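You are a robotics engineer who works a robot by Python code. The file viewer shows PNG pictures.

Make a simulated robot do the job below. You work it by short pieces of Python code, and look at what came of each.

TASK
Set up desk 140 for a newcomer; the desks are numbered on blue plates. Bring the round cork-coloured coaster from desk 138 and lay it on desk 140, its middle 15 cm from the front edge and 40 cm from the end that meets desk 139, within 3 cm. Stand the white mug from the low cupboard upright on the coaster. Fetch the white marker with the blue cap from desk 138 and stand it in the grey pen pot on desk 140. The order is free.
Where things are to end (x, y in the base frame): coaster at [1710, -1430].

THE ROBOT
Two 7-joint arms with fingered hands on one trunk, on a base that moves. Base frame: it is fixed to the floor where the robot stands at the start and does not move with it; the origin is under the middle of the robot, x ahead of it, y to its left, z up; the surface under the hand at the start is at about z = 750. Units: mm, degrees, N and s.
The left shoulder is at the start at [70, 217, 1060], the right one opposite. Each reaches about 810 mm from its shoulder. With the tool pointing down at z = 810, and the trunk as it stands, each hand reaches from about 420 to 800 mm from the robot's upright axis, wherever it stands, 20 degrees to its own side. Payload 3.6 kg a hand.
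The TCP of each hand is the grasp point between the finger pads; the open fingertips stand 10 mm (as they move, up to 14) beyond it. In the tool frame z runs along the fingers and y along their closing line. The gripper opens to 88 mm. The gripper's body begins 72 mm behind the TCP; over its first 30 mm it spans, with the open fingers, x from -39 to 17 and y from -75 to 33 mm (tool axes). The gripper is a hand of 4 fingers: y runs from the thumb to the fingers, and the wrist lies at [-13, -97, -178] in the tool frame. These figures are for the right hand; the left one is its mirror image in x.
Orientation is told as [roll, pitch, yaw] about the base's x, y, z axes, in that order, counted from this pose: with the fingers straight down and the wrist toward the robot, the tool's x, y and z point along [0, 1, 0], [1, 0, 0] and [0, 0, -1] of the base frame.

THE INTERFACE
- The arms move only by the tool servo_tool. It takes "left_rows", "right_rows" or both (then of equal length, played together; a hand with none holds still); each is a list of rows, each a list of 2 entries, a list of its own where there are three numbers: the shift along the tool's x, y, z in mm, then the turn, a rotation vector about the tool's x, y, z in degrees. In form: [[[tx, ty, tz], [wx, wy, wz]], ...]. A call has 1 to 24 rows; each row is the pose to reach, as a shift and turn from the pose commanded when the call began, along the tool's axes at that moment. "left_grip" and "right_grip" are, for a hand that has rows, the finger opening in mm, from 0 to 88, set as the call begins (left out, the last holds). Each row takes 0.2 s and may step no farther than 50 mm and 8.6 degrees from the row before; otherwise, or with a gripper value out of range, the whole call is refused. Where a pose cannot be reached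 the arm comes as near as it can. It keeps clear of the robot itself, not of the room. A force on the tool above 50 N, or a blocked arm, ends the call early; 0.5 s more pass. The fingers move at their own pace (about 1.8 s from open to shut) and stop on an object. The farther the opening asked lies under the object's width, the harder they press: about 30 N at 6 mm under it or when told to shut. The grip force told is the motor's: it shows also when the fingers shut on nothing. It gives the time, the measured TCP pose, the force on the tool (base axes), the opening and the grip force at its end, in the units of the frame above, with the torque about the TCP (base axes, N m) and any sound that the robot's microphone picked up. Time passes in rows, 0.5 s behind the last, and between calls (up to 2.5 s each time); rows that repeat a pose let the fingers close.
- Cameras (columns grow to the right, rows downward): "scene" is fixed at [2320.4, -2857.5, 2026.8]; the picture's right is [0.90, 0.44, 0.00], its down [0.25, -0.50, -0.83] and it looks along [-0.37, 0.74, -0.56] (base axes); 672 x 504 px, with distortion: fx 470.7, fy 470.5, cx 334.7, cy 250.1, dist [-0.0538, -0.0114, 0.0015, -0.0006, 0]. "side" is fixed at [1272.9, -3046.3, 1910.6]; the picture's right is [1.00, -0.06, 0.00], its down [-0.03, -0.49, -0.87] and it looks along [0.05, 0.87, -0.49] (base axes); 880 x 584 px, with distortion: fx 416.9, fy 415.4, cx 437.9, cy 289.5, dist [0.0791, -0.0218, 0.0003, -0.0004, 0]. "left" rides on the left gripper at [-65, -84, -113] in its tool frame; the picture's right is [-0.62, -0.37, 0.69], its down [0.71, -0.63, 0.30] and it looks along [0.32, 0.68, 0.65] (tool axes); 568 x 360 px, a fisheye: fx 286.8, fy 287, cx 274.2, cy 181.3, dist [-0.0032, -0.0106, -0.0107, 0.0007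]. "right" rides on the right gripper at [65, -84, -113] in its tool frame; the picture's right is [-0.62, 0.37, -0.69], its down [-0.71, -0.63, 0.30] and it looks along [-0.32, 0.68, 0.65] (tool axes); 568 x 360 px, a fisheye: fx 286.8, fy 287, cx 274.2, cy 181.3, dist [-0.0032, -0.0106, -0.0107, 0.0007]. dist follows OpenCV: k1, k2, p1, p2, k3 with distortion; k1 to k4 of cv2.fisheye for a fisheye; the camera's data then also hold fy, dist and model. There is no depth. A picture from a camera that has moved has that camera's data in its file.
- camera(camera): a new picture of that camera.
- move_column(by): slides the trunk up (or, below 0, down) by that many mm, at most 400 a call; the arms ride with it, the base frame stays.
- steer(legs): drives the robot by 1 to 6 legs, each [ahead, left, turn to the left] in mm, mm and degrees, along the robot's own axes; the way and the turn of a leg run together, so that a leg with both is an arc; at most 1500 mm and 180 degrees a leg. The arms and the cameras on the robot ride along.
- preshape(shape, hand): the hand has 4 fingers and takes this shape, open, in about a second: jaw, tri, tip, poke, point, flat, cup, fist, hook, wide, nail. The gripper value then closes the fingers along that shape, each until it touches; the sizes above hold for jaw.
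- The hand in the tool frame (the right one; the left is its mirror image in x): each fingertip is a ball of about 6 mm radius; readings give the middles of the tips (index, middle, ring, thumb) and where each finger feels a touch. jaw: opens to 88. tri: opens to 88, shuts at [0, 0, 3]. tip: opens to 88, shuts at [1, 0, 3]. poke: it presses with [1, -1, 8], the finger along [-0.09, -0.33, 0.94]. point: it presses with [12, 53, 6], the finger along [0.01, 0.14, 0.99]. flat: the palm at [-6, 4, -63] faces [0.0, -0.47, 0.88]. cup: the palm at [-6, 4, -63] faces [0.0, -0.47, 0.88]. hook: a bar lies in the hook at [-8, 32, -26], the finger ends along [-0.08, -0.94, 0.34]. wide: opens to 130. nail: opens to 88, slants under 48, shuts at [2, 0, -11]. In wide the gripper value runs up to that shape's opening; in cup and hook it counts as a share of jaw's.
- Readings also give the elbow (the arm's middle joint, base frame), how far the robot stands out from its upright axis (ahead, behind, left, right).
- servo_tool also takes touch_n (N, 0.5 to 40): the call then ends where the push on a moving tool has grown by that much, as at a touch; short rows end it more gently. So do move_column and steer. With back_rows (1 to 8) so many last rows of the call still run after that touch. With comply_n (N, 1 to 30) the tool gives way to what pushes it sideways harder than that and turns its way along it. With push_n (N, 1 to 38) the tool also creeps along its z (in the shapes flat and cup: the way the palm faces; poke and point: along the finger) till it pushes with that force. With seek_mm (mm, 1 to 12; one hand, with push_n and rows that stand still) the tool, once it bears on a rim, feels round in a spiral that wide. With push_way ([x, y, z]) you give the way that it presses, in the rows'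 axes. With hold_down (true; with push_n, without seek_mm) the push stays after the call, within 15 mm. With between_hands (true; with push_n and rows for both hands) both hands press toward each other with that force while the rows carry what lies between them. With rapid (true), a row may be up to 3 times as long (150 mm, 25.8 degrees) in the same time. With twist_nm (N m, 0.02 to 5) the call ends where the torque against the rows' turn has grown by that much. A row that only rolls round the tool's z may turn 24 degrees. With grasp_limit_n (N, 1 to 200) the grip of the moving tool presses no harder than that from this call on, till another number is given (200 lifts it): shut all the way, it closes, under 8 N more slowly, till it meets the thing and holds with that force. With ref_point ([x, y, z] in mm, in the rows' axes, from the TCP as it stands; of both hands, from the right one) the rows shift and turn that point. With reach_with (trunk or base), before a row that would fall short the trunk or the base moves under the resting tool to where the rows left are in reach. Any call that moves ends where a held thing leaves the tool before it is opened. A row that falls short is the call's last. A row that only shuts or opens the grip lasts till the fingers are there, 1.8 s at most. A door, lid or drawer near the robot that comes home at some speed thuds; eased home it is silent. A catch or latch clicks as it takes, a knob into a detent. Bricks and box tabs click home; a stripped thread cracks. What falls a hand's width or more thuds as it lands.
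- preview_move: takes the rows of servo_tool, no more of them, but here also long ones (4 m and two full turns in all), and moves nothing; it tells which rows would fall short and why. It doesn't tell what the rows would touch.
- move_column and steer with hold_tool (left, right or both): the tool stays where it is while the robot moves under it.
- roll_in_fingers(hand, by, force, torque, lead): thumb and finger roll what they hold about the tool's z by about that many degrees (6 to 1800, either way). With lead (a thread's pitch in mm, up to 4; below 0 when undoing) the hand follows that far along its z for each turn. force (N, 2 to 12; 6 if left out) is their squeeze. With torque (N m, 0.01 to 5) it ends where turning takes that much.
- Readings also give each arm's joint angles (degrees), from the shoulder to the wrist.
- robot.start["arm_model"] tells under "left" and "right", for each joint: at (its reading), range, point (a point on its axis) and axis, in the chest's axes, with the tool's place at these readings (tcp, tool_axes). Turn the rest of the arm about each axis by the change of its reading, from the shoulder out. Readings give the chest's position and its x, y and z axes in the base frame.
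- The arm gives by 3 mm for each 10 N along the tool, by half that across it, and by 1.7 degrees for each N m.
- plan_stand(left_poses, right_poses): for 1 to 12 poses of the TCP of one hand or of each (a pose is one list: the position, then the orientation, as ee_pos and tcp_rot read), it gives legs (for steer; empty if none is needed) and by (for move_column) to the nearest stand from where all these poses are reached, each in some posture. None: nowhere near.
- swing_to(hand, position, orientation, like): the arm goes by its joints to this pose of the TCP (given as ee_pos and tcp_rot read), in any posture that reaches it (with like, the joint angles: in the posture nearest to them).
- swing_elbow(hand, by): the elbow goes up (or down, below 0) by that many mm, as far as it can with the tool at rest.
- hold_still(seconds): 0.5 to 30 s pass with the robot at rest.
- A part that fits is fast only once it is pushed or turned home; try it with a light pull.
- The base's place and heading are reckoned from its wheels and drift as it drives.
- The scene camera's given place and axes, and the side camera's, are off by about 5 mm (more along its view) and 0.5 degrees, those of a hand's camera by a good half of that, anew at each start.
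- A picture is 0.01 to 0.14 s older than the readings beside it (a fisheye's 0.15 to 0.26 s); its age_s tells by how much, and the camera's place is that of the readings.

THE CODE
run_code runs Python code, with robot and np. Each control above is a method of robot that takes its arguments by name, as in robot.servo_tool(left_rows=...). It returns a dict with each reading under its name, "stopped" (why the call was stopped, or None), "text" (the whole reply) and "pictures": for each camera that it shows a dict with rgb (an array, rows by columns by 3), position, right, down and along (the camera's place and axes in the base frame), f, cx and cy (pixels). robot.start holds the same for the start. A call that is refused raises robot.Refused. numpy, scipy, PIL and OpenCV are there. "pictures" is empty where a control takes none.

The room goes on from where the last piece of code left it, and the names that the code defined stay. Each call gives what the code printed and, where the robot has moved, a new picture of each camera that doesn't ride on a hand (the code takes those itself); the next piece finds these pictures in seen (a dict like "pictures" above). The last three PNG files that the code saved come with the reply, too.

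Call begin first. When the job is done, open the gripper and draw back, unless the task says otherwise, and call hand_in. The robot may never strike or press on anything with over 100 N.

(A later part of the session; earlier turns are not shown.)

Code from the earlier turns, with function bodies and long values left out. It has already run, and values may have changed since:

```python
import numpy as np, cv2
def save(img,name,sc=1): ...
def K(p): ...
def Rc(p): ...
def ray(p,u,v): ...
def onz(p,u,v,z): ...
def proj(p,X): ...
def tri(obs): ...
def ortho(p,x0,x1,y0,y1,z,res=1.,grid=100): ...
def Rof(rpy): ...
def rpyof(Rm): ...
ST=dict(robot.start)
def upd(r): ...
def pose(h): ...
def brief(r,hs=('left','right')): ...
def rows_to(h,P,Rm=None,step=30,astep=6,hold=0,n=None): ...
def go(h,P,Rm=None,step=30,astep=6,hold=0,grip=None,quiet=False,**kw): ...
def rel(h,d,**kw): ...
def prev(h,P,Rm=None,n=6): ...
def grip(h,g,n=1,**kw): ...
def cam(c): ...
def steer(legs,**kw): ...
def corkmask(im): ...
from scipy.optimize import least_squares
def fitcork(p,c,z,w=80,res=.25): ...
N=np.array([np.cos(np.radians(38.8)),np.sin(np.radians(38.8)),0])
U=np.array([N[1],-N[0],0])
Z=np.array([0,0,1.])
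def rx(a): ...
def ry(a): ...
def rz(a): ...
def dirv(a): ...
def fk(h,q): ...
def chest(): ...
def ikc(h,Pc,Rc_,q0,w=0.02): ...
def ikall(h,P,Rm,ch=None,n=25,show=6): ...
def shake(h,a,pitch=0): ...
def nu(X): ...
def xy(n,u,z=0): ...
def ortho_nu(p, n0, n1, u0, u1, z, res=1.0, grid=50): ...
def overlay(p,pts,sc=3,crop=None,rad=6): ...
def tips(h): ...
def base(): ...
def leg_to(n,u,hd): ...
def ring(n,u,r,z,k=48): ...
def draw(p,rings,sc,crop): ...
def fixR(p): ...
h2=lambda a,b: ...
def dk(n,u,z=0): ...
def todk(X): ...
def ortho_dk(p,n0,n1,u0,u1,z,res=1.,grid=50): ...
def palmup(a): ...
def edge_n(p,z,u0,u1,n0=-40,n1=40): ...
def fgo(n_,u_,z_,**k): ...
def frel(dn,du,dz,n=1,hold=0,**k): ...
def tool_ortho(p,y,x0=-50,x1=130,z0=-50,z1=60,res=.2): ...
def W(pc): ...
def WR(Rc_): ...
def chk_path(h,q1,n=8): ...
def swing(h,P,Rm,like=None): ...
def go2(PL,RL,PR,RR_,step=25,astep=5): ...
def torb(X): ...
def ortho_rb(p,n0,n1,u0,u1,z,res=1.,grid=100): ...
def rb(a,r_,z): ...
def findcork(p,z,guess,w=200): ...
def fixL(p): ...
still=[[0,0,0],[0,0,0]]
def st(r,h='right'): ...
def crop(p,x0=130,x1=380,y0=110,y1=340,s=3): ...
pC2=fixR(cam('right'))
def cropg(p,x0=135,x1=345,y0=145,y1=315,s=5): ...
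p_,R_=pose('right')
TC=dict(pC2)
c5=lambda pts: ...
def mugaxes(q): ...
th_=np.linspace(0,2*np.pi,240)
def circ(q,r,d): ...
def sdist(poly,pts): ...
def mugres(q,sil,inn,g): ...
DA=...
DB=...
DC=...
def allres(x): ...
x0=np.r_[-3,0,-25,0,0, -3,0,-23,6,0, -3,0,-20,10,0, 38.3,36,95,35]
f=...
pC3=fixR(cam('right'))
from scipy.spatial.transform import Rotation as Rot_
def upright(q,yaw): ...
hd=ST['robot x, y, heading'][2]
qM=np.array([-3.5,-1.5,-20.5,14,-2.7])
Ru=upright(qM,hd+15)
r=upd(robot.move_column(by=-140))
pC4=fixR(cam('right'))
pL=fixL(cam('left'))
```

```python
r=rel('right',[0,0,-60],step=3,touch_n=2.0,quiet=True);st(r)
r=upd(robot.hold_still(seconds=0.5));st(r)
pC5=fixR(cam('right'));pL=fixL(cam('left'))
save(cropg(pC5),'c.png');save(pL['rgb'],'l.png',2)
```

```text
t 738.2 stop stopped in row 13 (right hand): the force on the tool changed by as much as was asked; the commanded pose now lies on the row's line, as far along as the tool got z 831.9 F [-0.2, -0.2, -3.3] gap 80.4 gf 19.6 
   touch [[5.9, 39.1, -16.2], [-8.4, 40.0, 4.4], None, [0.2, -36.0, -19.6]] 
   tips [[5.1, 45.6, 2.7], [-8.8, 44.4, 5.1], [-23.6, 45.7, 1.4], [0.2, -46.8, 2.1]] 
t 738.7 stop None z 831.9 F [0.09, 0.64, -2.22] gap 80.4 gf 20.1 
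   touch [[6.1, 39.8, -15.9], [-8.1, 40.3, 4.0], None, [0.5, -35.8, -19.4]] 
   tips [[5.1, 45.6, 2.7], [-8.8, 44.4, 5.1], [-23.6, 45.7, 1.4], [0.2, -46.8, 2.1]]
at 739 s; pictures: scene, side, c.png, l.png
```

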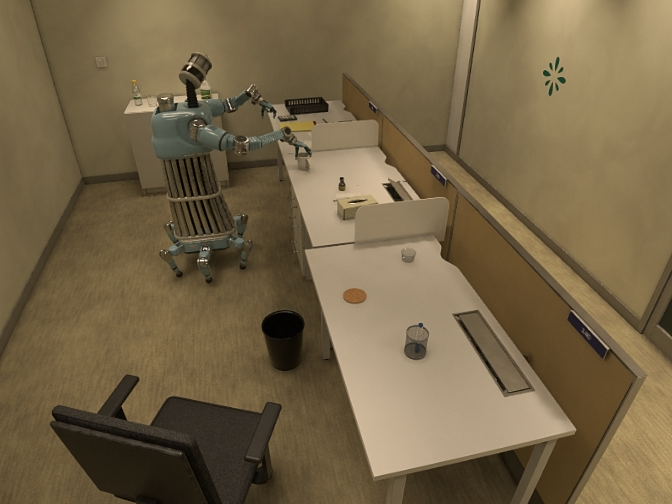

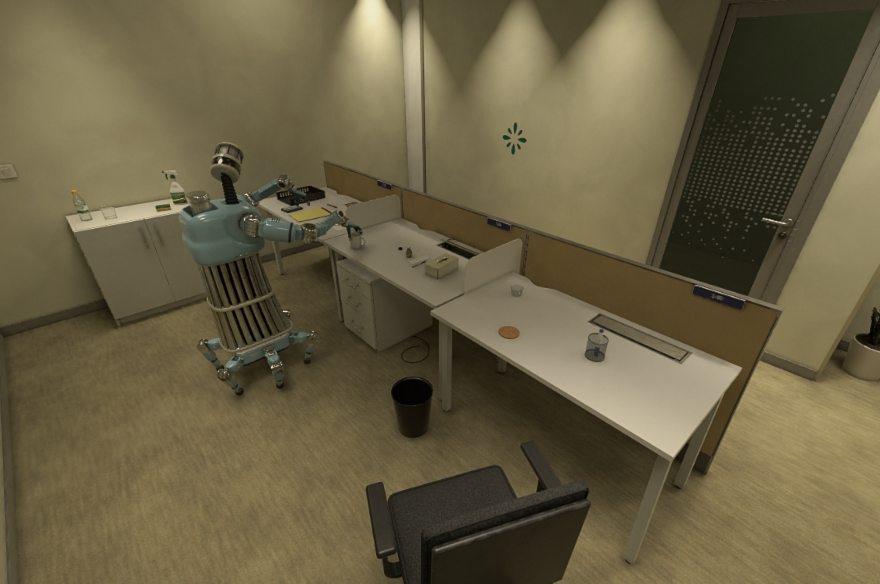

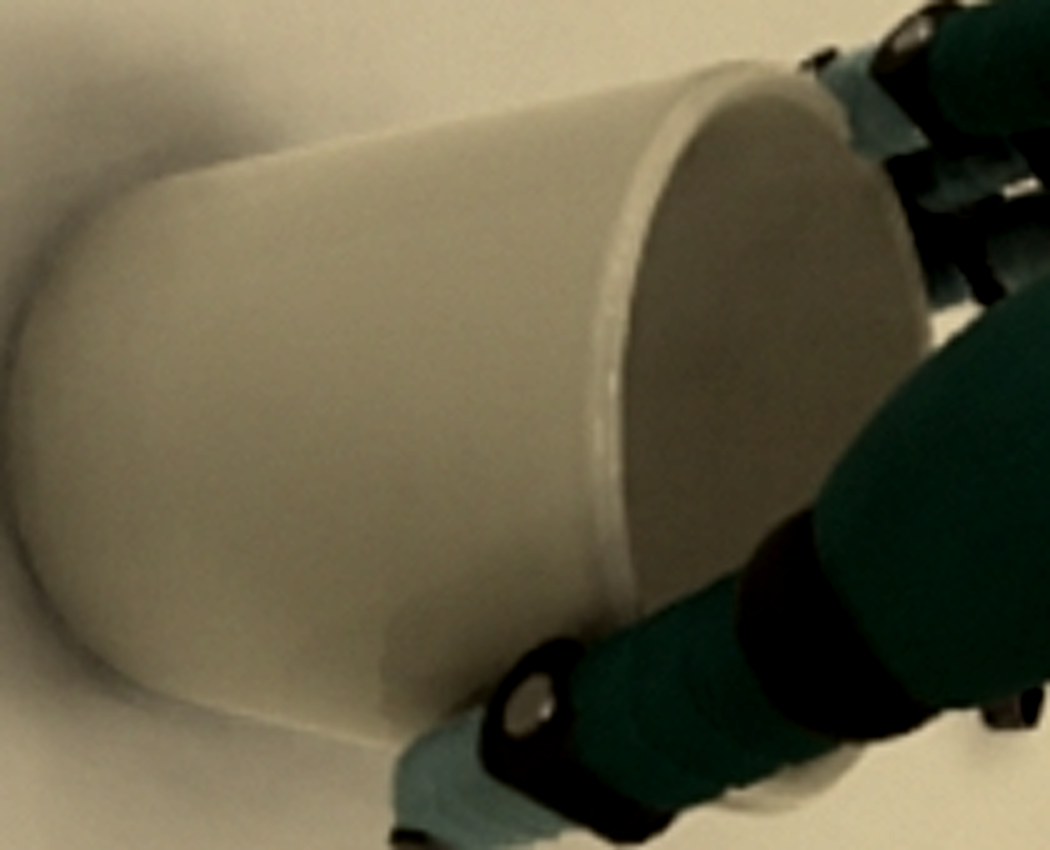

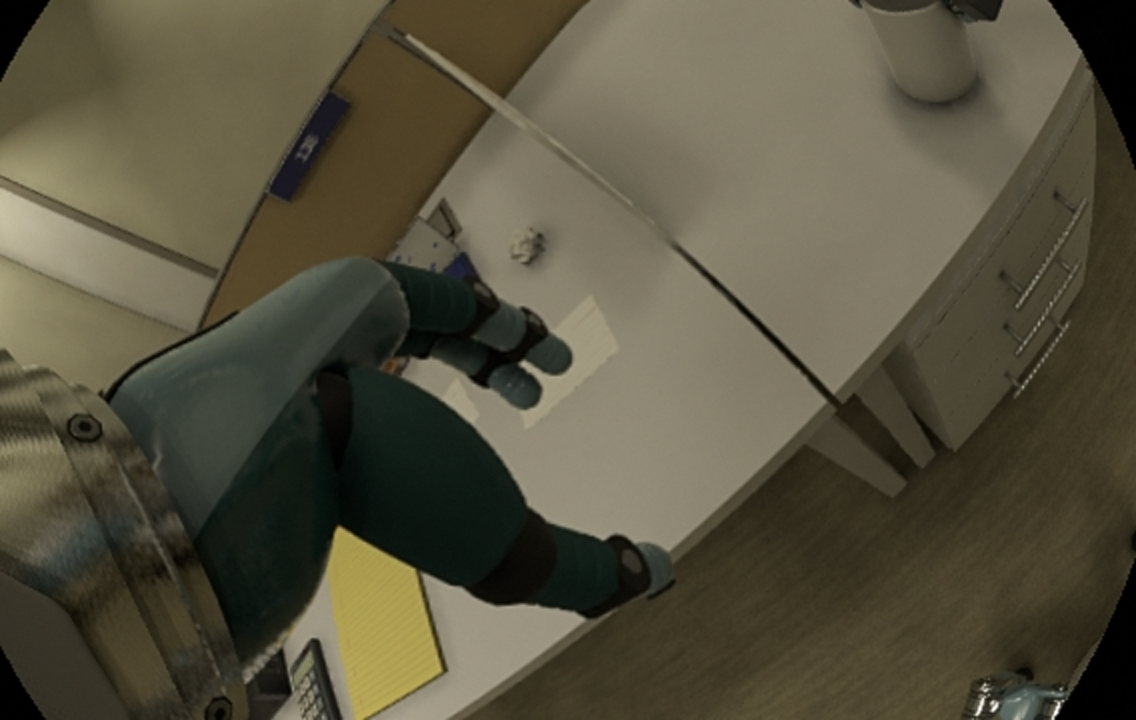

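```python
xh=Rof([0,0,hd+15])[:,0]
r=rel('right',5*xh-3.5*Z,step=1.5,hold=3,quiet=True);st(r)
for k in range(3):
    if ST['right_force'][2]<-0.8:
        r=rel('right',0.8*xh-1.0*Z,step=1,hold=3,quiet=True);st(r)
pC5=fixR(cam('right'))
save(cropg(pC5),'b.png')
r=upd(robot.servo_tool(right_rows=[still]*5,right_grip=106));st(r)
upd(robot.hold_still(seconds=0.7))
pC6=fixR(cam('right'));pL=fixL(cam('left'))
save(cropg(pC6),'c.png');save(pL['rgb'],'l.png',2)
```

```text
t 740.3 stop None z 828.9 F [-0.37, 0.41, 0.72] gap 80.4 gf 19.5 
   touch [[5.8, 39.3, -15.6], [-7.6, 40.6, 4.5], None, [0.3, -36.5, -19.0]] 
   tips [[5.1, 46.5, 3.4], [-8.8, 44.4, 5.1], [-23.6, 45.7, 1.4], [-0.6, -46.8, 2.4]] 
t 743.8 stop None z 829.1 F [0.03, 0.13, -0.3] gap 106.6 gf 0.1 
   touch None 
   tips [[4.8, 59.5, -3.1], [-10.0, 58.9, -1.8], [-22.4, 60.3, -4.5], [-0.4, -59.2, -4.0]]
at 744 s; pictures: scene, side, b.png, c.png, l.png
```

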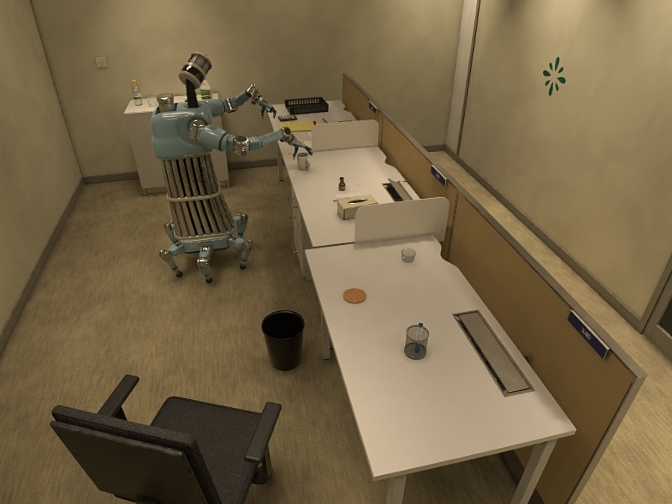

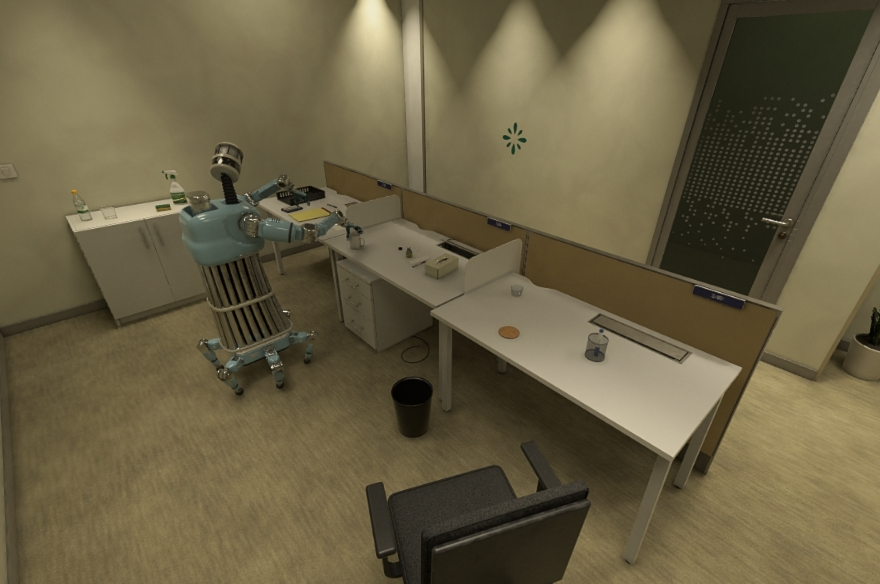

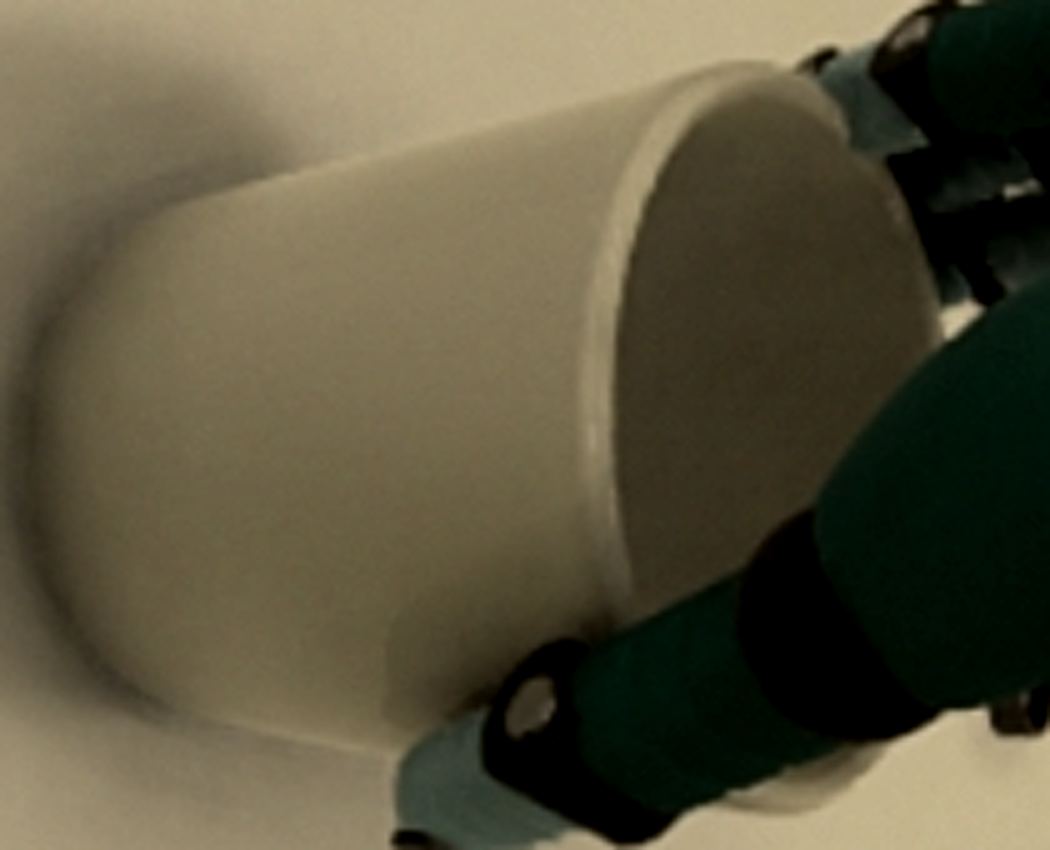

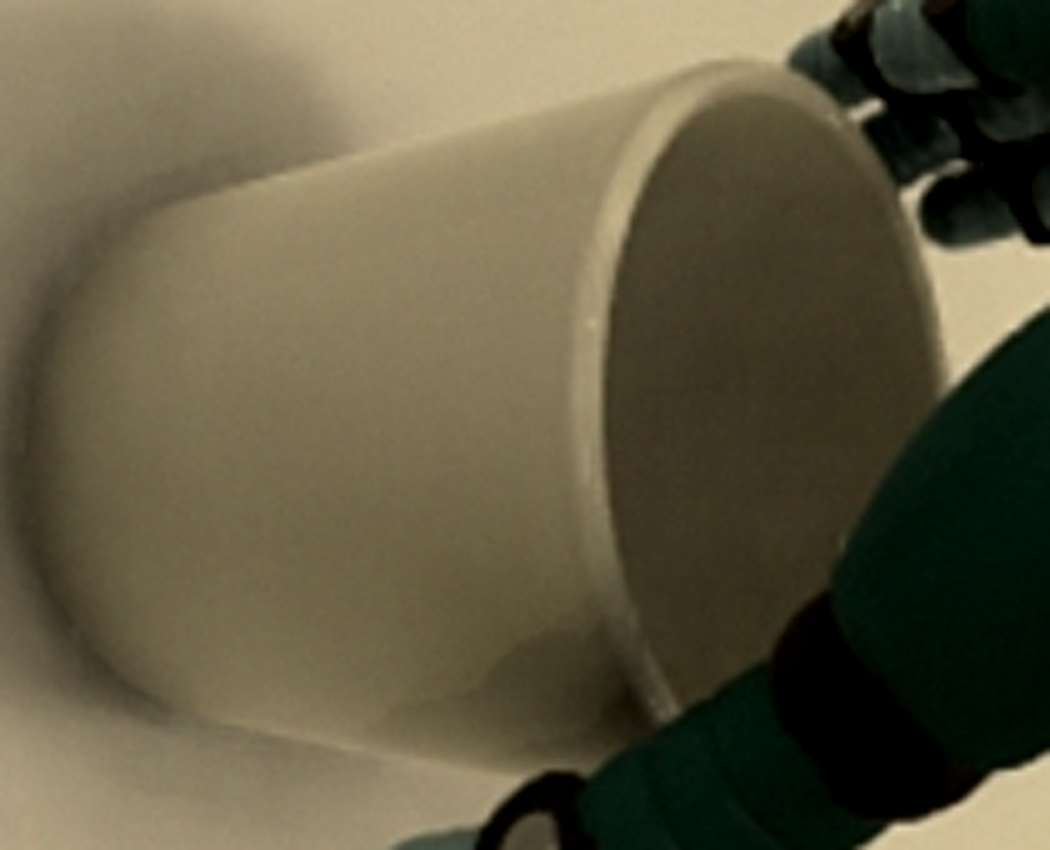

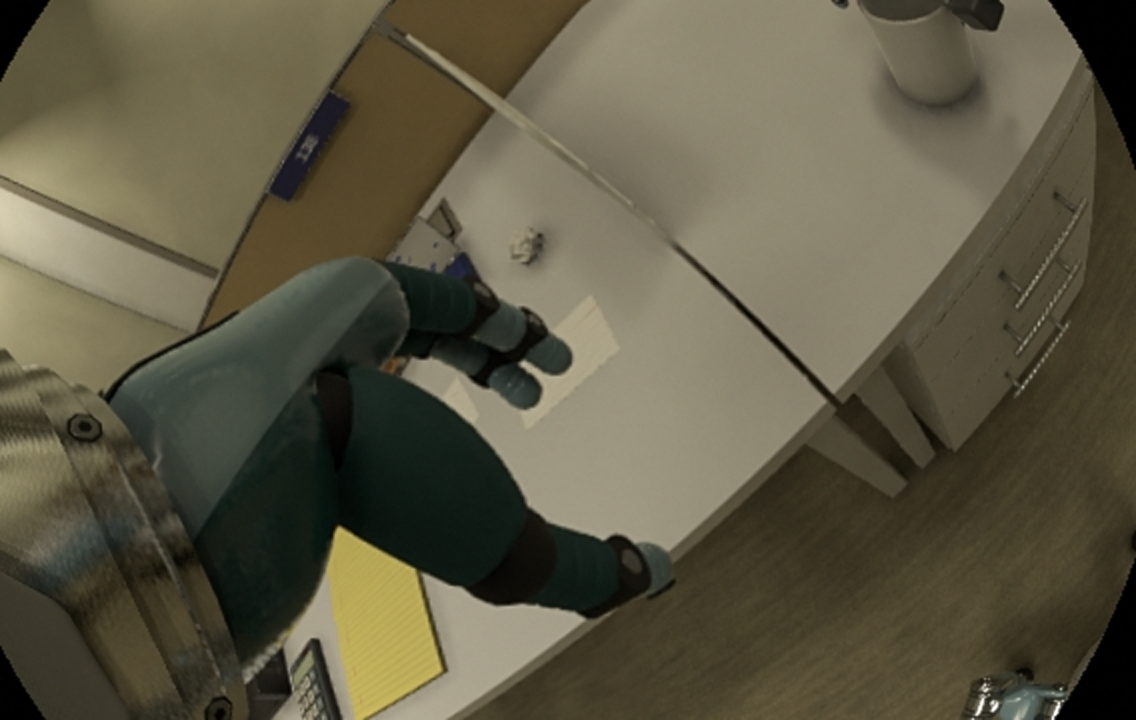

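```python
p,Rr=pose('right')
r=go('right',p+Z*55,Rr,step=12,quiet=True)
Rt=Rof([0,0,hd+15])
r=go('right',pose('right')[0]+Z*5,Rt,astep=4,hold=1,quiet=True)
r=upd(robot.preshape(shape='tri',hand='right'));st(r)
upd(robot.hold_still(seconds=0.7))
pD=fixR(cam('right'))
print(torb(pose('right')[0]),ST['right_tcp_rot'])
save(pD['rgb'],'r.png',2);save(ortho_rb(pD,630,790,90,250,847.5,.2,20),'o.png')
```

```text
t 748.0 stop None z 888.6 F [-0.5, 0.8, 0.1] gap 81.9 gf 0.0 
   touch None 
   tips [[6.9, 49.9, 2.3], [-7.8, 49.6, 3.9], [-21.5, -6.3, -42.7], [0.0, -49.7, 0.8]] 
[698.3 165.  888.6] [0.2, 0.1, 35.1]
at 750 s; pictures: scene, side, r.png, o.png
```

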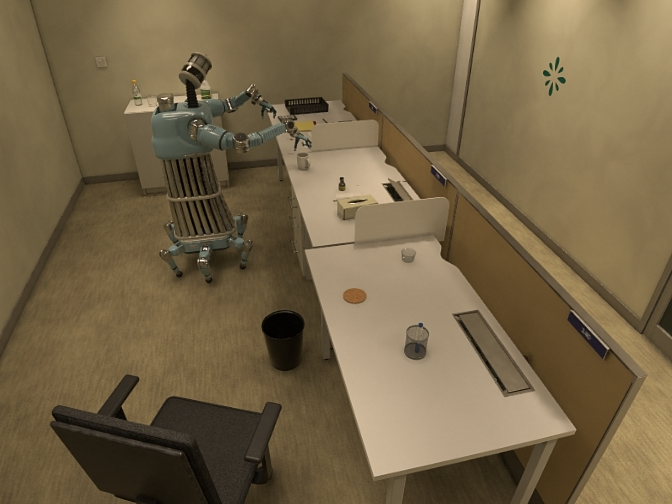

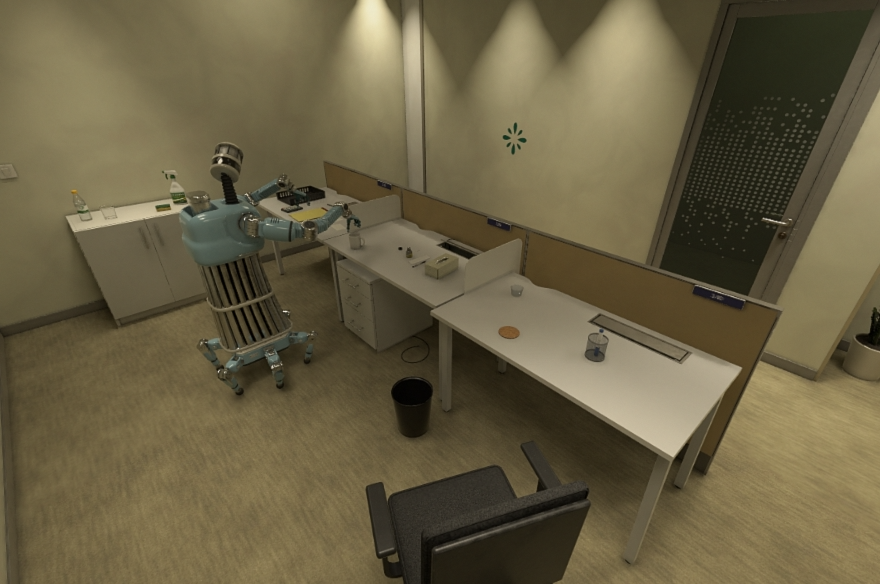

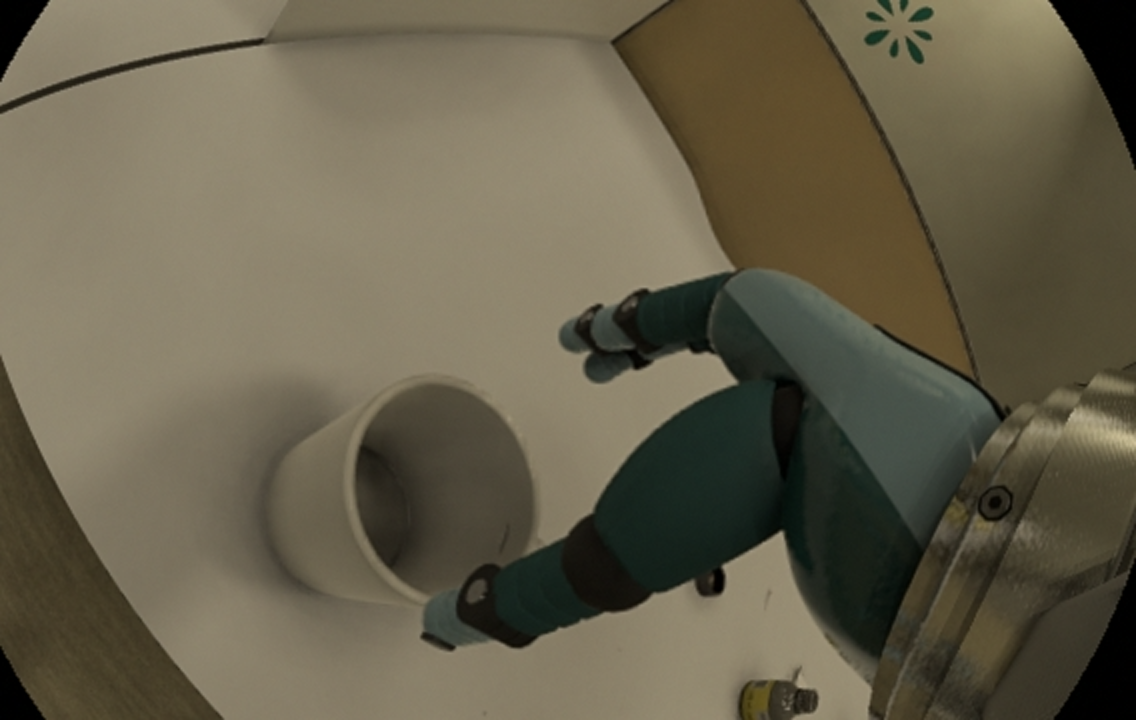

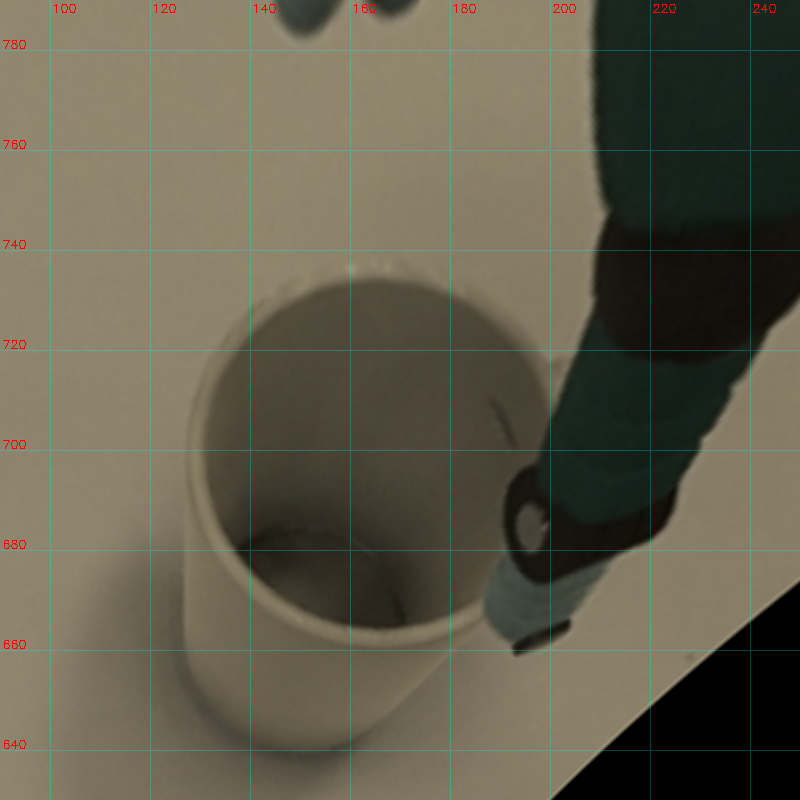

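```python
r=go('right',rb(699.8,165.2,858),Rt,step=10,hold=1,quiet=True);st(r);print(torb(pose('right')[0]))
r=rel('right',[0,0,824-pose('right')[0][2]],step=3,touch_n=2,quiet=True);st(r)
r=upd(robot.servo_tool(right_rows=[still]*8,right_grip=55,grasp_limit_n=20));st(r)
r=upd(robot.hold_still(seconds=1));st(r)
pD=fixR(cam('right'));save(pD['rgb'],'r.png',2)
```

```text
t 753.0 stop None z 855.2 F [1.2, -0.2, -1.2] gap 81.2 gf 0.1 
   touch None 
   tips [[6.9, 49.9, 2.3], [-7.8, 49.6, 3.9], [-20.3, -5.8, -46.4], [0.0, -49.7, 0.8]] 
[700.8 166.3 855.2]
t 756.3 stop stopped in row 11 (right hand): the force on the tool changed by as much as was asked; the commanded pose now lies on the row's line, as far along as the tool got z 830.2 F [0.4, -0.4, -0.3] gap 81.0 gf 0.1 
   touch [[7.3, 37.2, -15.3], None, None, [0.0, -41.4, -14.6]] 
   tips [[6.9, 49.9, 2.3], [-7.8, 49.6, 3.9], [-20.3, -5.8, -46.4], [1.4, -50.8, 0.8]] 
t 758.5 stop None z 831.3 F [-0.58, -0.38, 1.03] gap 71.0 gf 20.2 
   touch [[8.2, 38.5, -15.2], [-7.0, 39.3, 3.0], None, [0.4, -39.0, -14.3]] 
   tips [[8.0, 42.1, 3.4], [-7.0, 42.6, 2.8], [-21.0, -3.5, -54.4], [-0.3, -43.0, 2.1]] 
t 759.5 stop None z 831.3 F [-0.7, 0.06, 1.72] gap 71.0 gf 20.2 
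   touch [[7.4, 38.9, -15.3], [-6.7, 39.4, 3.3], None, [0.3, -39.1, -14.6]] 
   tips [[8.0, 42.1, 3.4], [-7.0, 42.6, 2.8], [-21.0, -3.5, -54.4], [-0.3, -43.0, 2.1]]
at 759 s; pictures: scene, side, r.png
```

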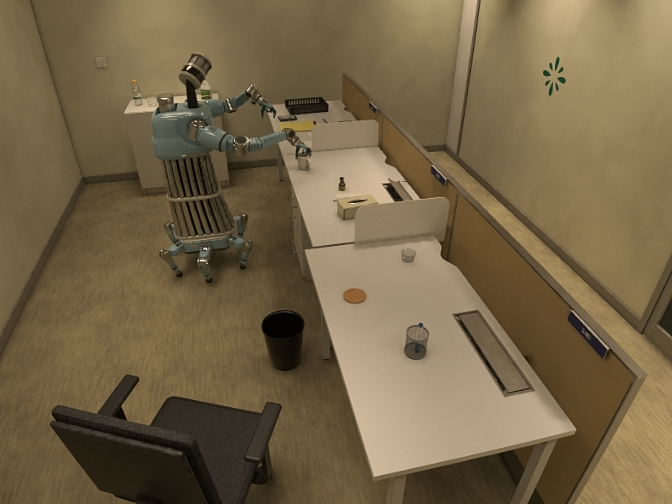

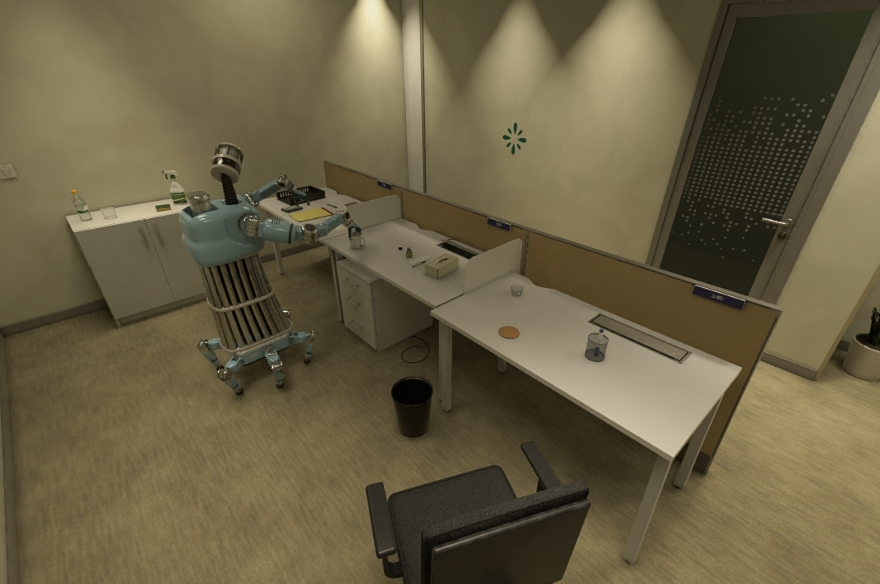

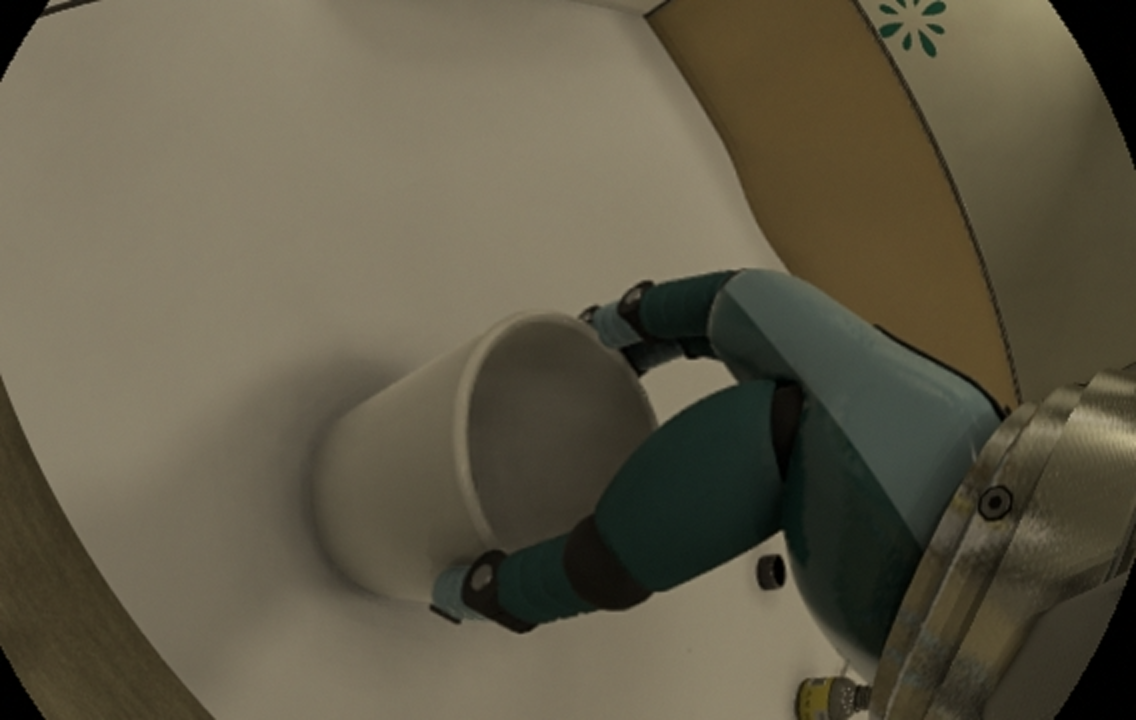

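```python
r=rel('right',[0,0,14],step=3,hold=3,quiet=True);st(r)
r=upd(robot.hold_still(seconds=2));st(r)
pE=fixR(cam('right'));save(cropg(pE),'c.png')
ps=cam('scene');pi_=cam('side')
def ortho_nu(p,n0,n1,u0,u1,z,res=1.,grid=100):
    q=dict(p);M=np.stack([U,N,Z],0)
    for k in('right','down','along'): q[k]=M@np.array(p[k])
    q['position']=M@p['position']
    return ortho(q,u0,u1,n0,n1,z,res,grid)
save(np.vstack([ortho_nu(ps,200,800,500,2400,749.5,1.5,100),ortho_nu(pi_,200,800,500,2400,749.5,1.5,100)]),'o.png')
save(ortho_rb(pD,500,1100,100,900,749.5,1,100),'b.png')
```

```text
t 761.1 stop None z 842.1 F [-0.02, 0.06, -2.86] gap 71.0 gf 20.0 
   touch [[6.4, 38.2, -15.3], [-7.6, 39.5, 3.0], None, [0.2, -39.3, -14.1]] 
   tips [[8.0, 42.1, 3.4], [-7.0, 42.6, 2.8], [-21.0, -3.5, -54.4], [-0.3, -43.0, 2.1]] 
t 763.1 stop None z 842.1 F [-0.02, -0.3, -3.1] gap 69.9 gf 20.0 
   touch [[6.5, 37.5, -14.9], [-7.2, 38.7, 1.9], None, [0.5, -39.0, -14.3]] 
   tips [[8.0, 42.1, 3.4], [-7.0, 42.6, 2.8], [-21.3, -4.2, -55.1], [-0.3, -43.0, 2.1]]
at 763 s; pictures: scene, side, c.png, o.png, b.png
```

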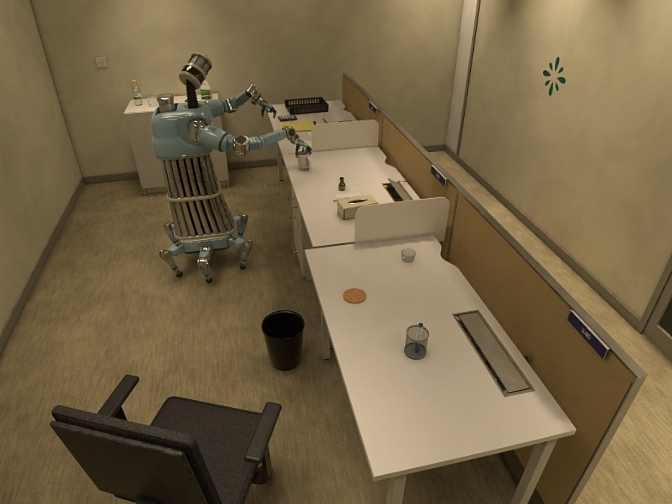

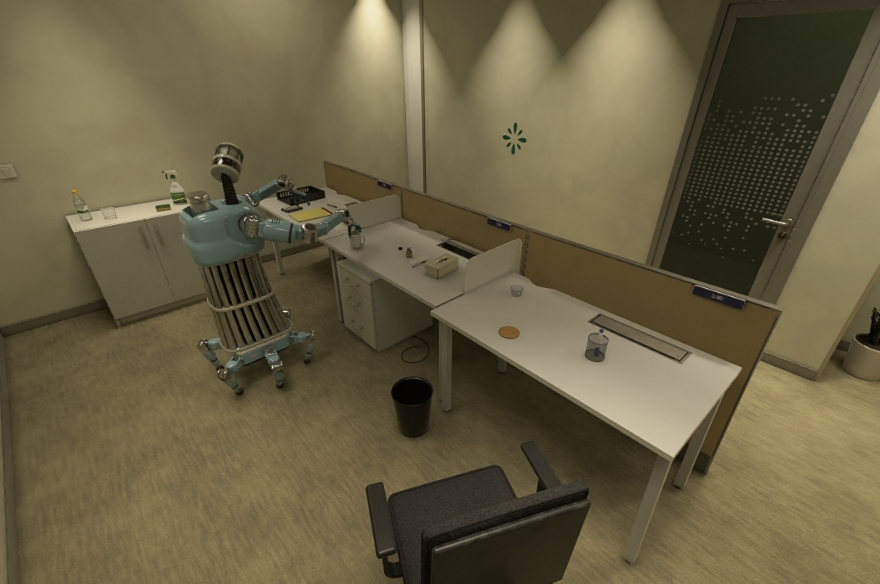

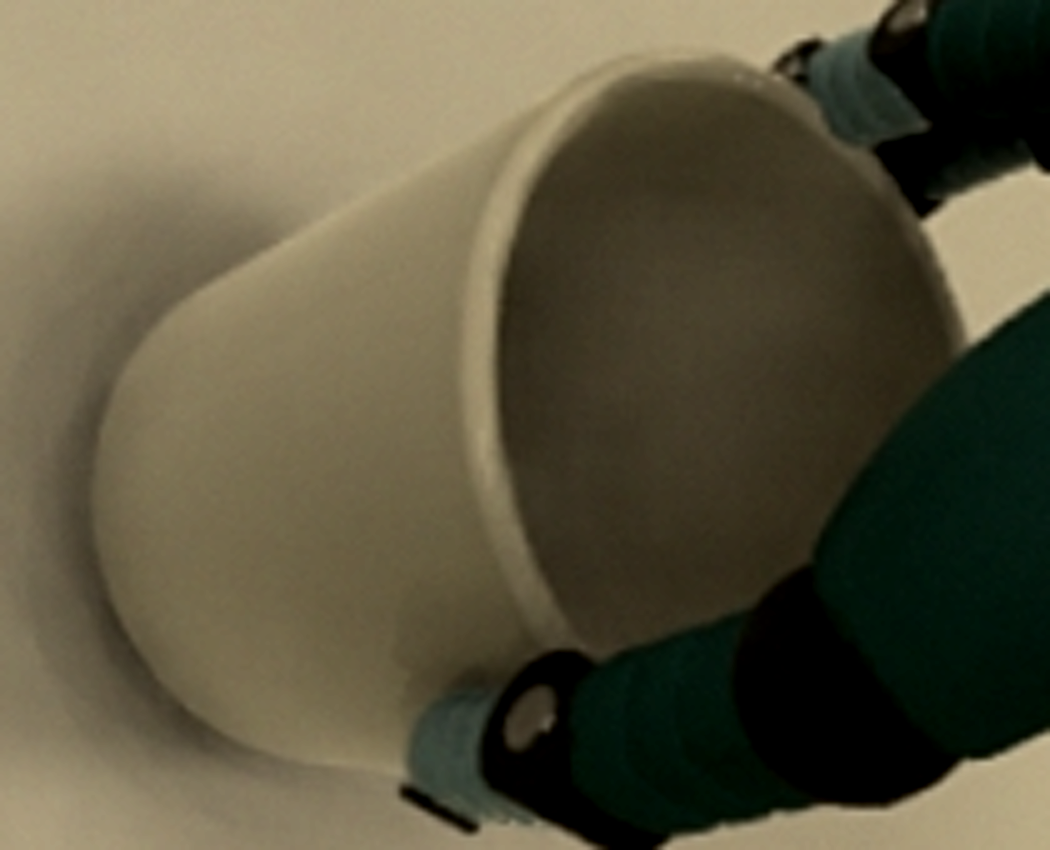

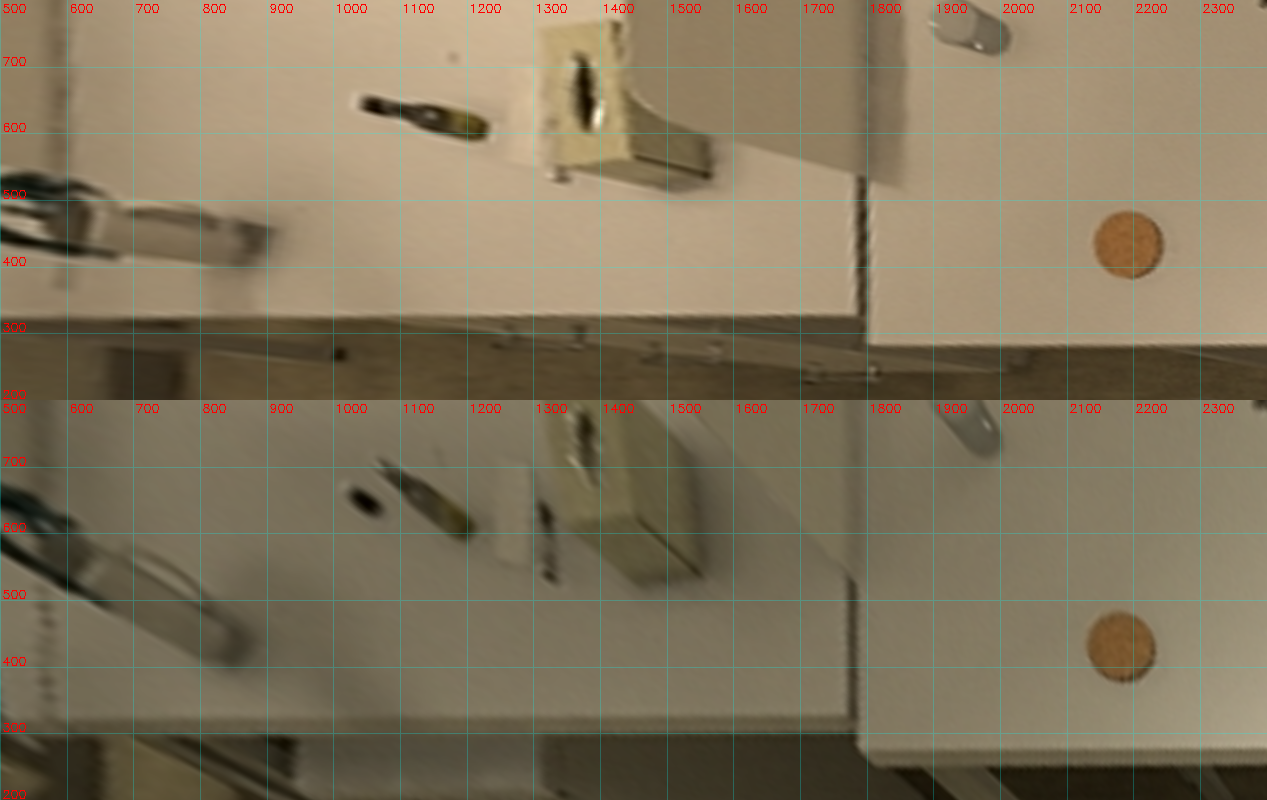

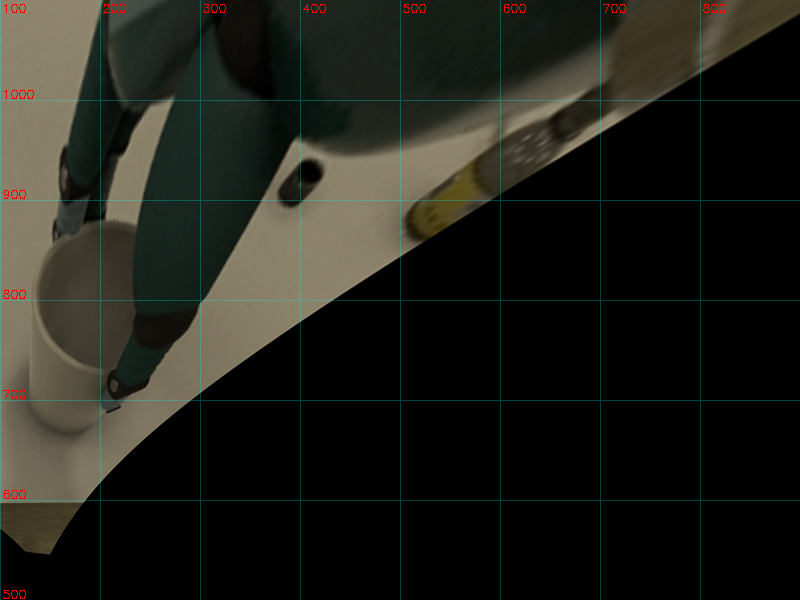

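```python
r=rel('right',[0,0,6],step=3,hold=1,quiet=True)
r=upd(robot.steer(legs=[[-15,-450,0]]));st(r);print(r['robot x, y, heading'],r['stands out'])
r=upd(robot.hold_still(seconds=0.5));st(r)
pE2=fixR(cam('right'));pL=fixL(cam('left'));save(np.hstack([cropg(pE,s=4),cropg(pE2,s=4)]),'c.png');save(pE2['rgb'],'r.png',2)
save(np.hstack([ortho_rb(pL,400,1200,-300,500,749.5,1.2,100),ortho_rb(pE2,400,1200,-300,500,749.5,1.2,100)]),'o.png')
```

```text
t 769.9 stop None z 849.9 F [0.6, -1.0, -2.7] gap 70.3 gf 19.9 
   touch [[6.9, 37.9, -14.8], [-6.5, 38.7, 3.5], None, [0.4, -39.1, -13.8]] 
   tips [[6.8, 40.9, 2.9], [-6.3, 41.7, 2.5], [-21.3, -4.2, -55.1], [1.1, -42.6, 2.0]] 
[750.9, -1014.6, 18.9] [764.0, 339.0, 483.0, 409.0]
t 770.4 stop None z 849.5 F [0.47, 0.07, -2.8] gap 70.3 gf 19.8 
   touch [[7.0, 38.2, -15.0], [-6.0, 39.8, 3.5], None, [0.4, -38.8, -13.9]] 
   tips [[6.8, 40.9, 2.9], [-6.3, 41.7, 2.5], [-21.3, -4.2, -55.1], [1.1, -42.6, 2.0]]
at 770 s; pictures: scene, side, c.png, r.png, o.png
```

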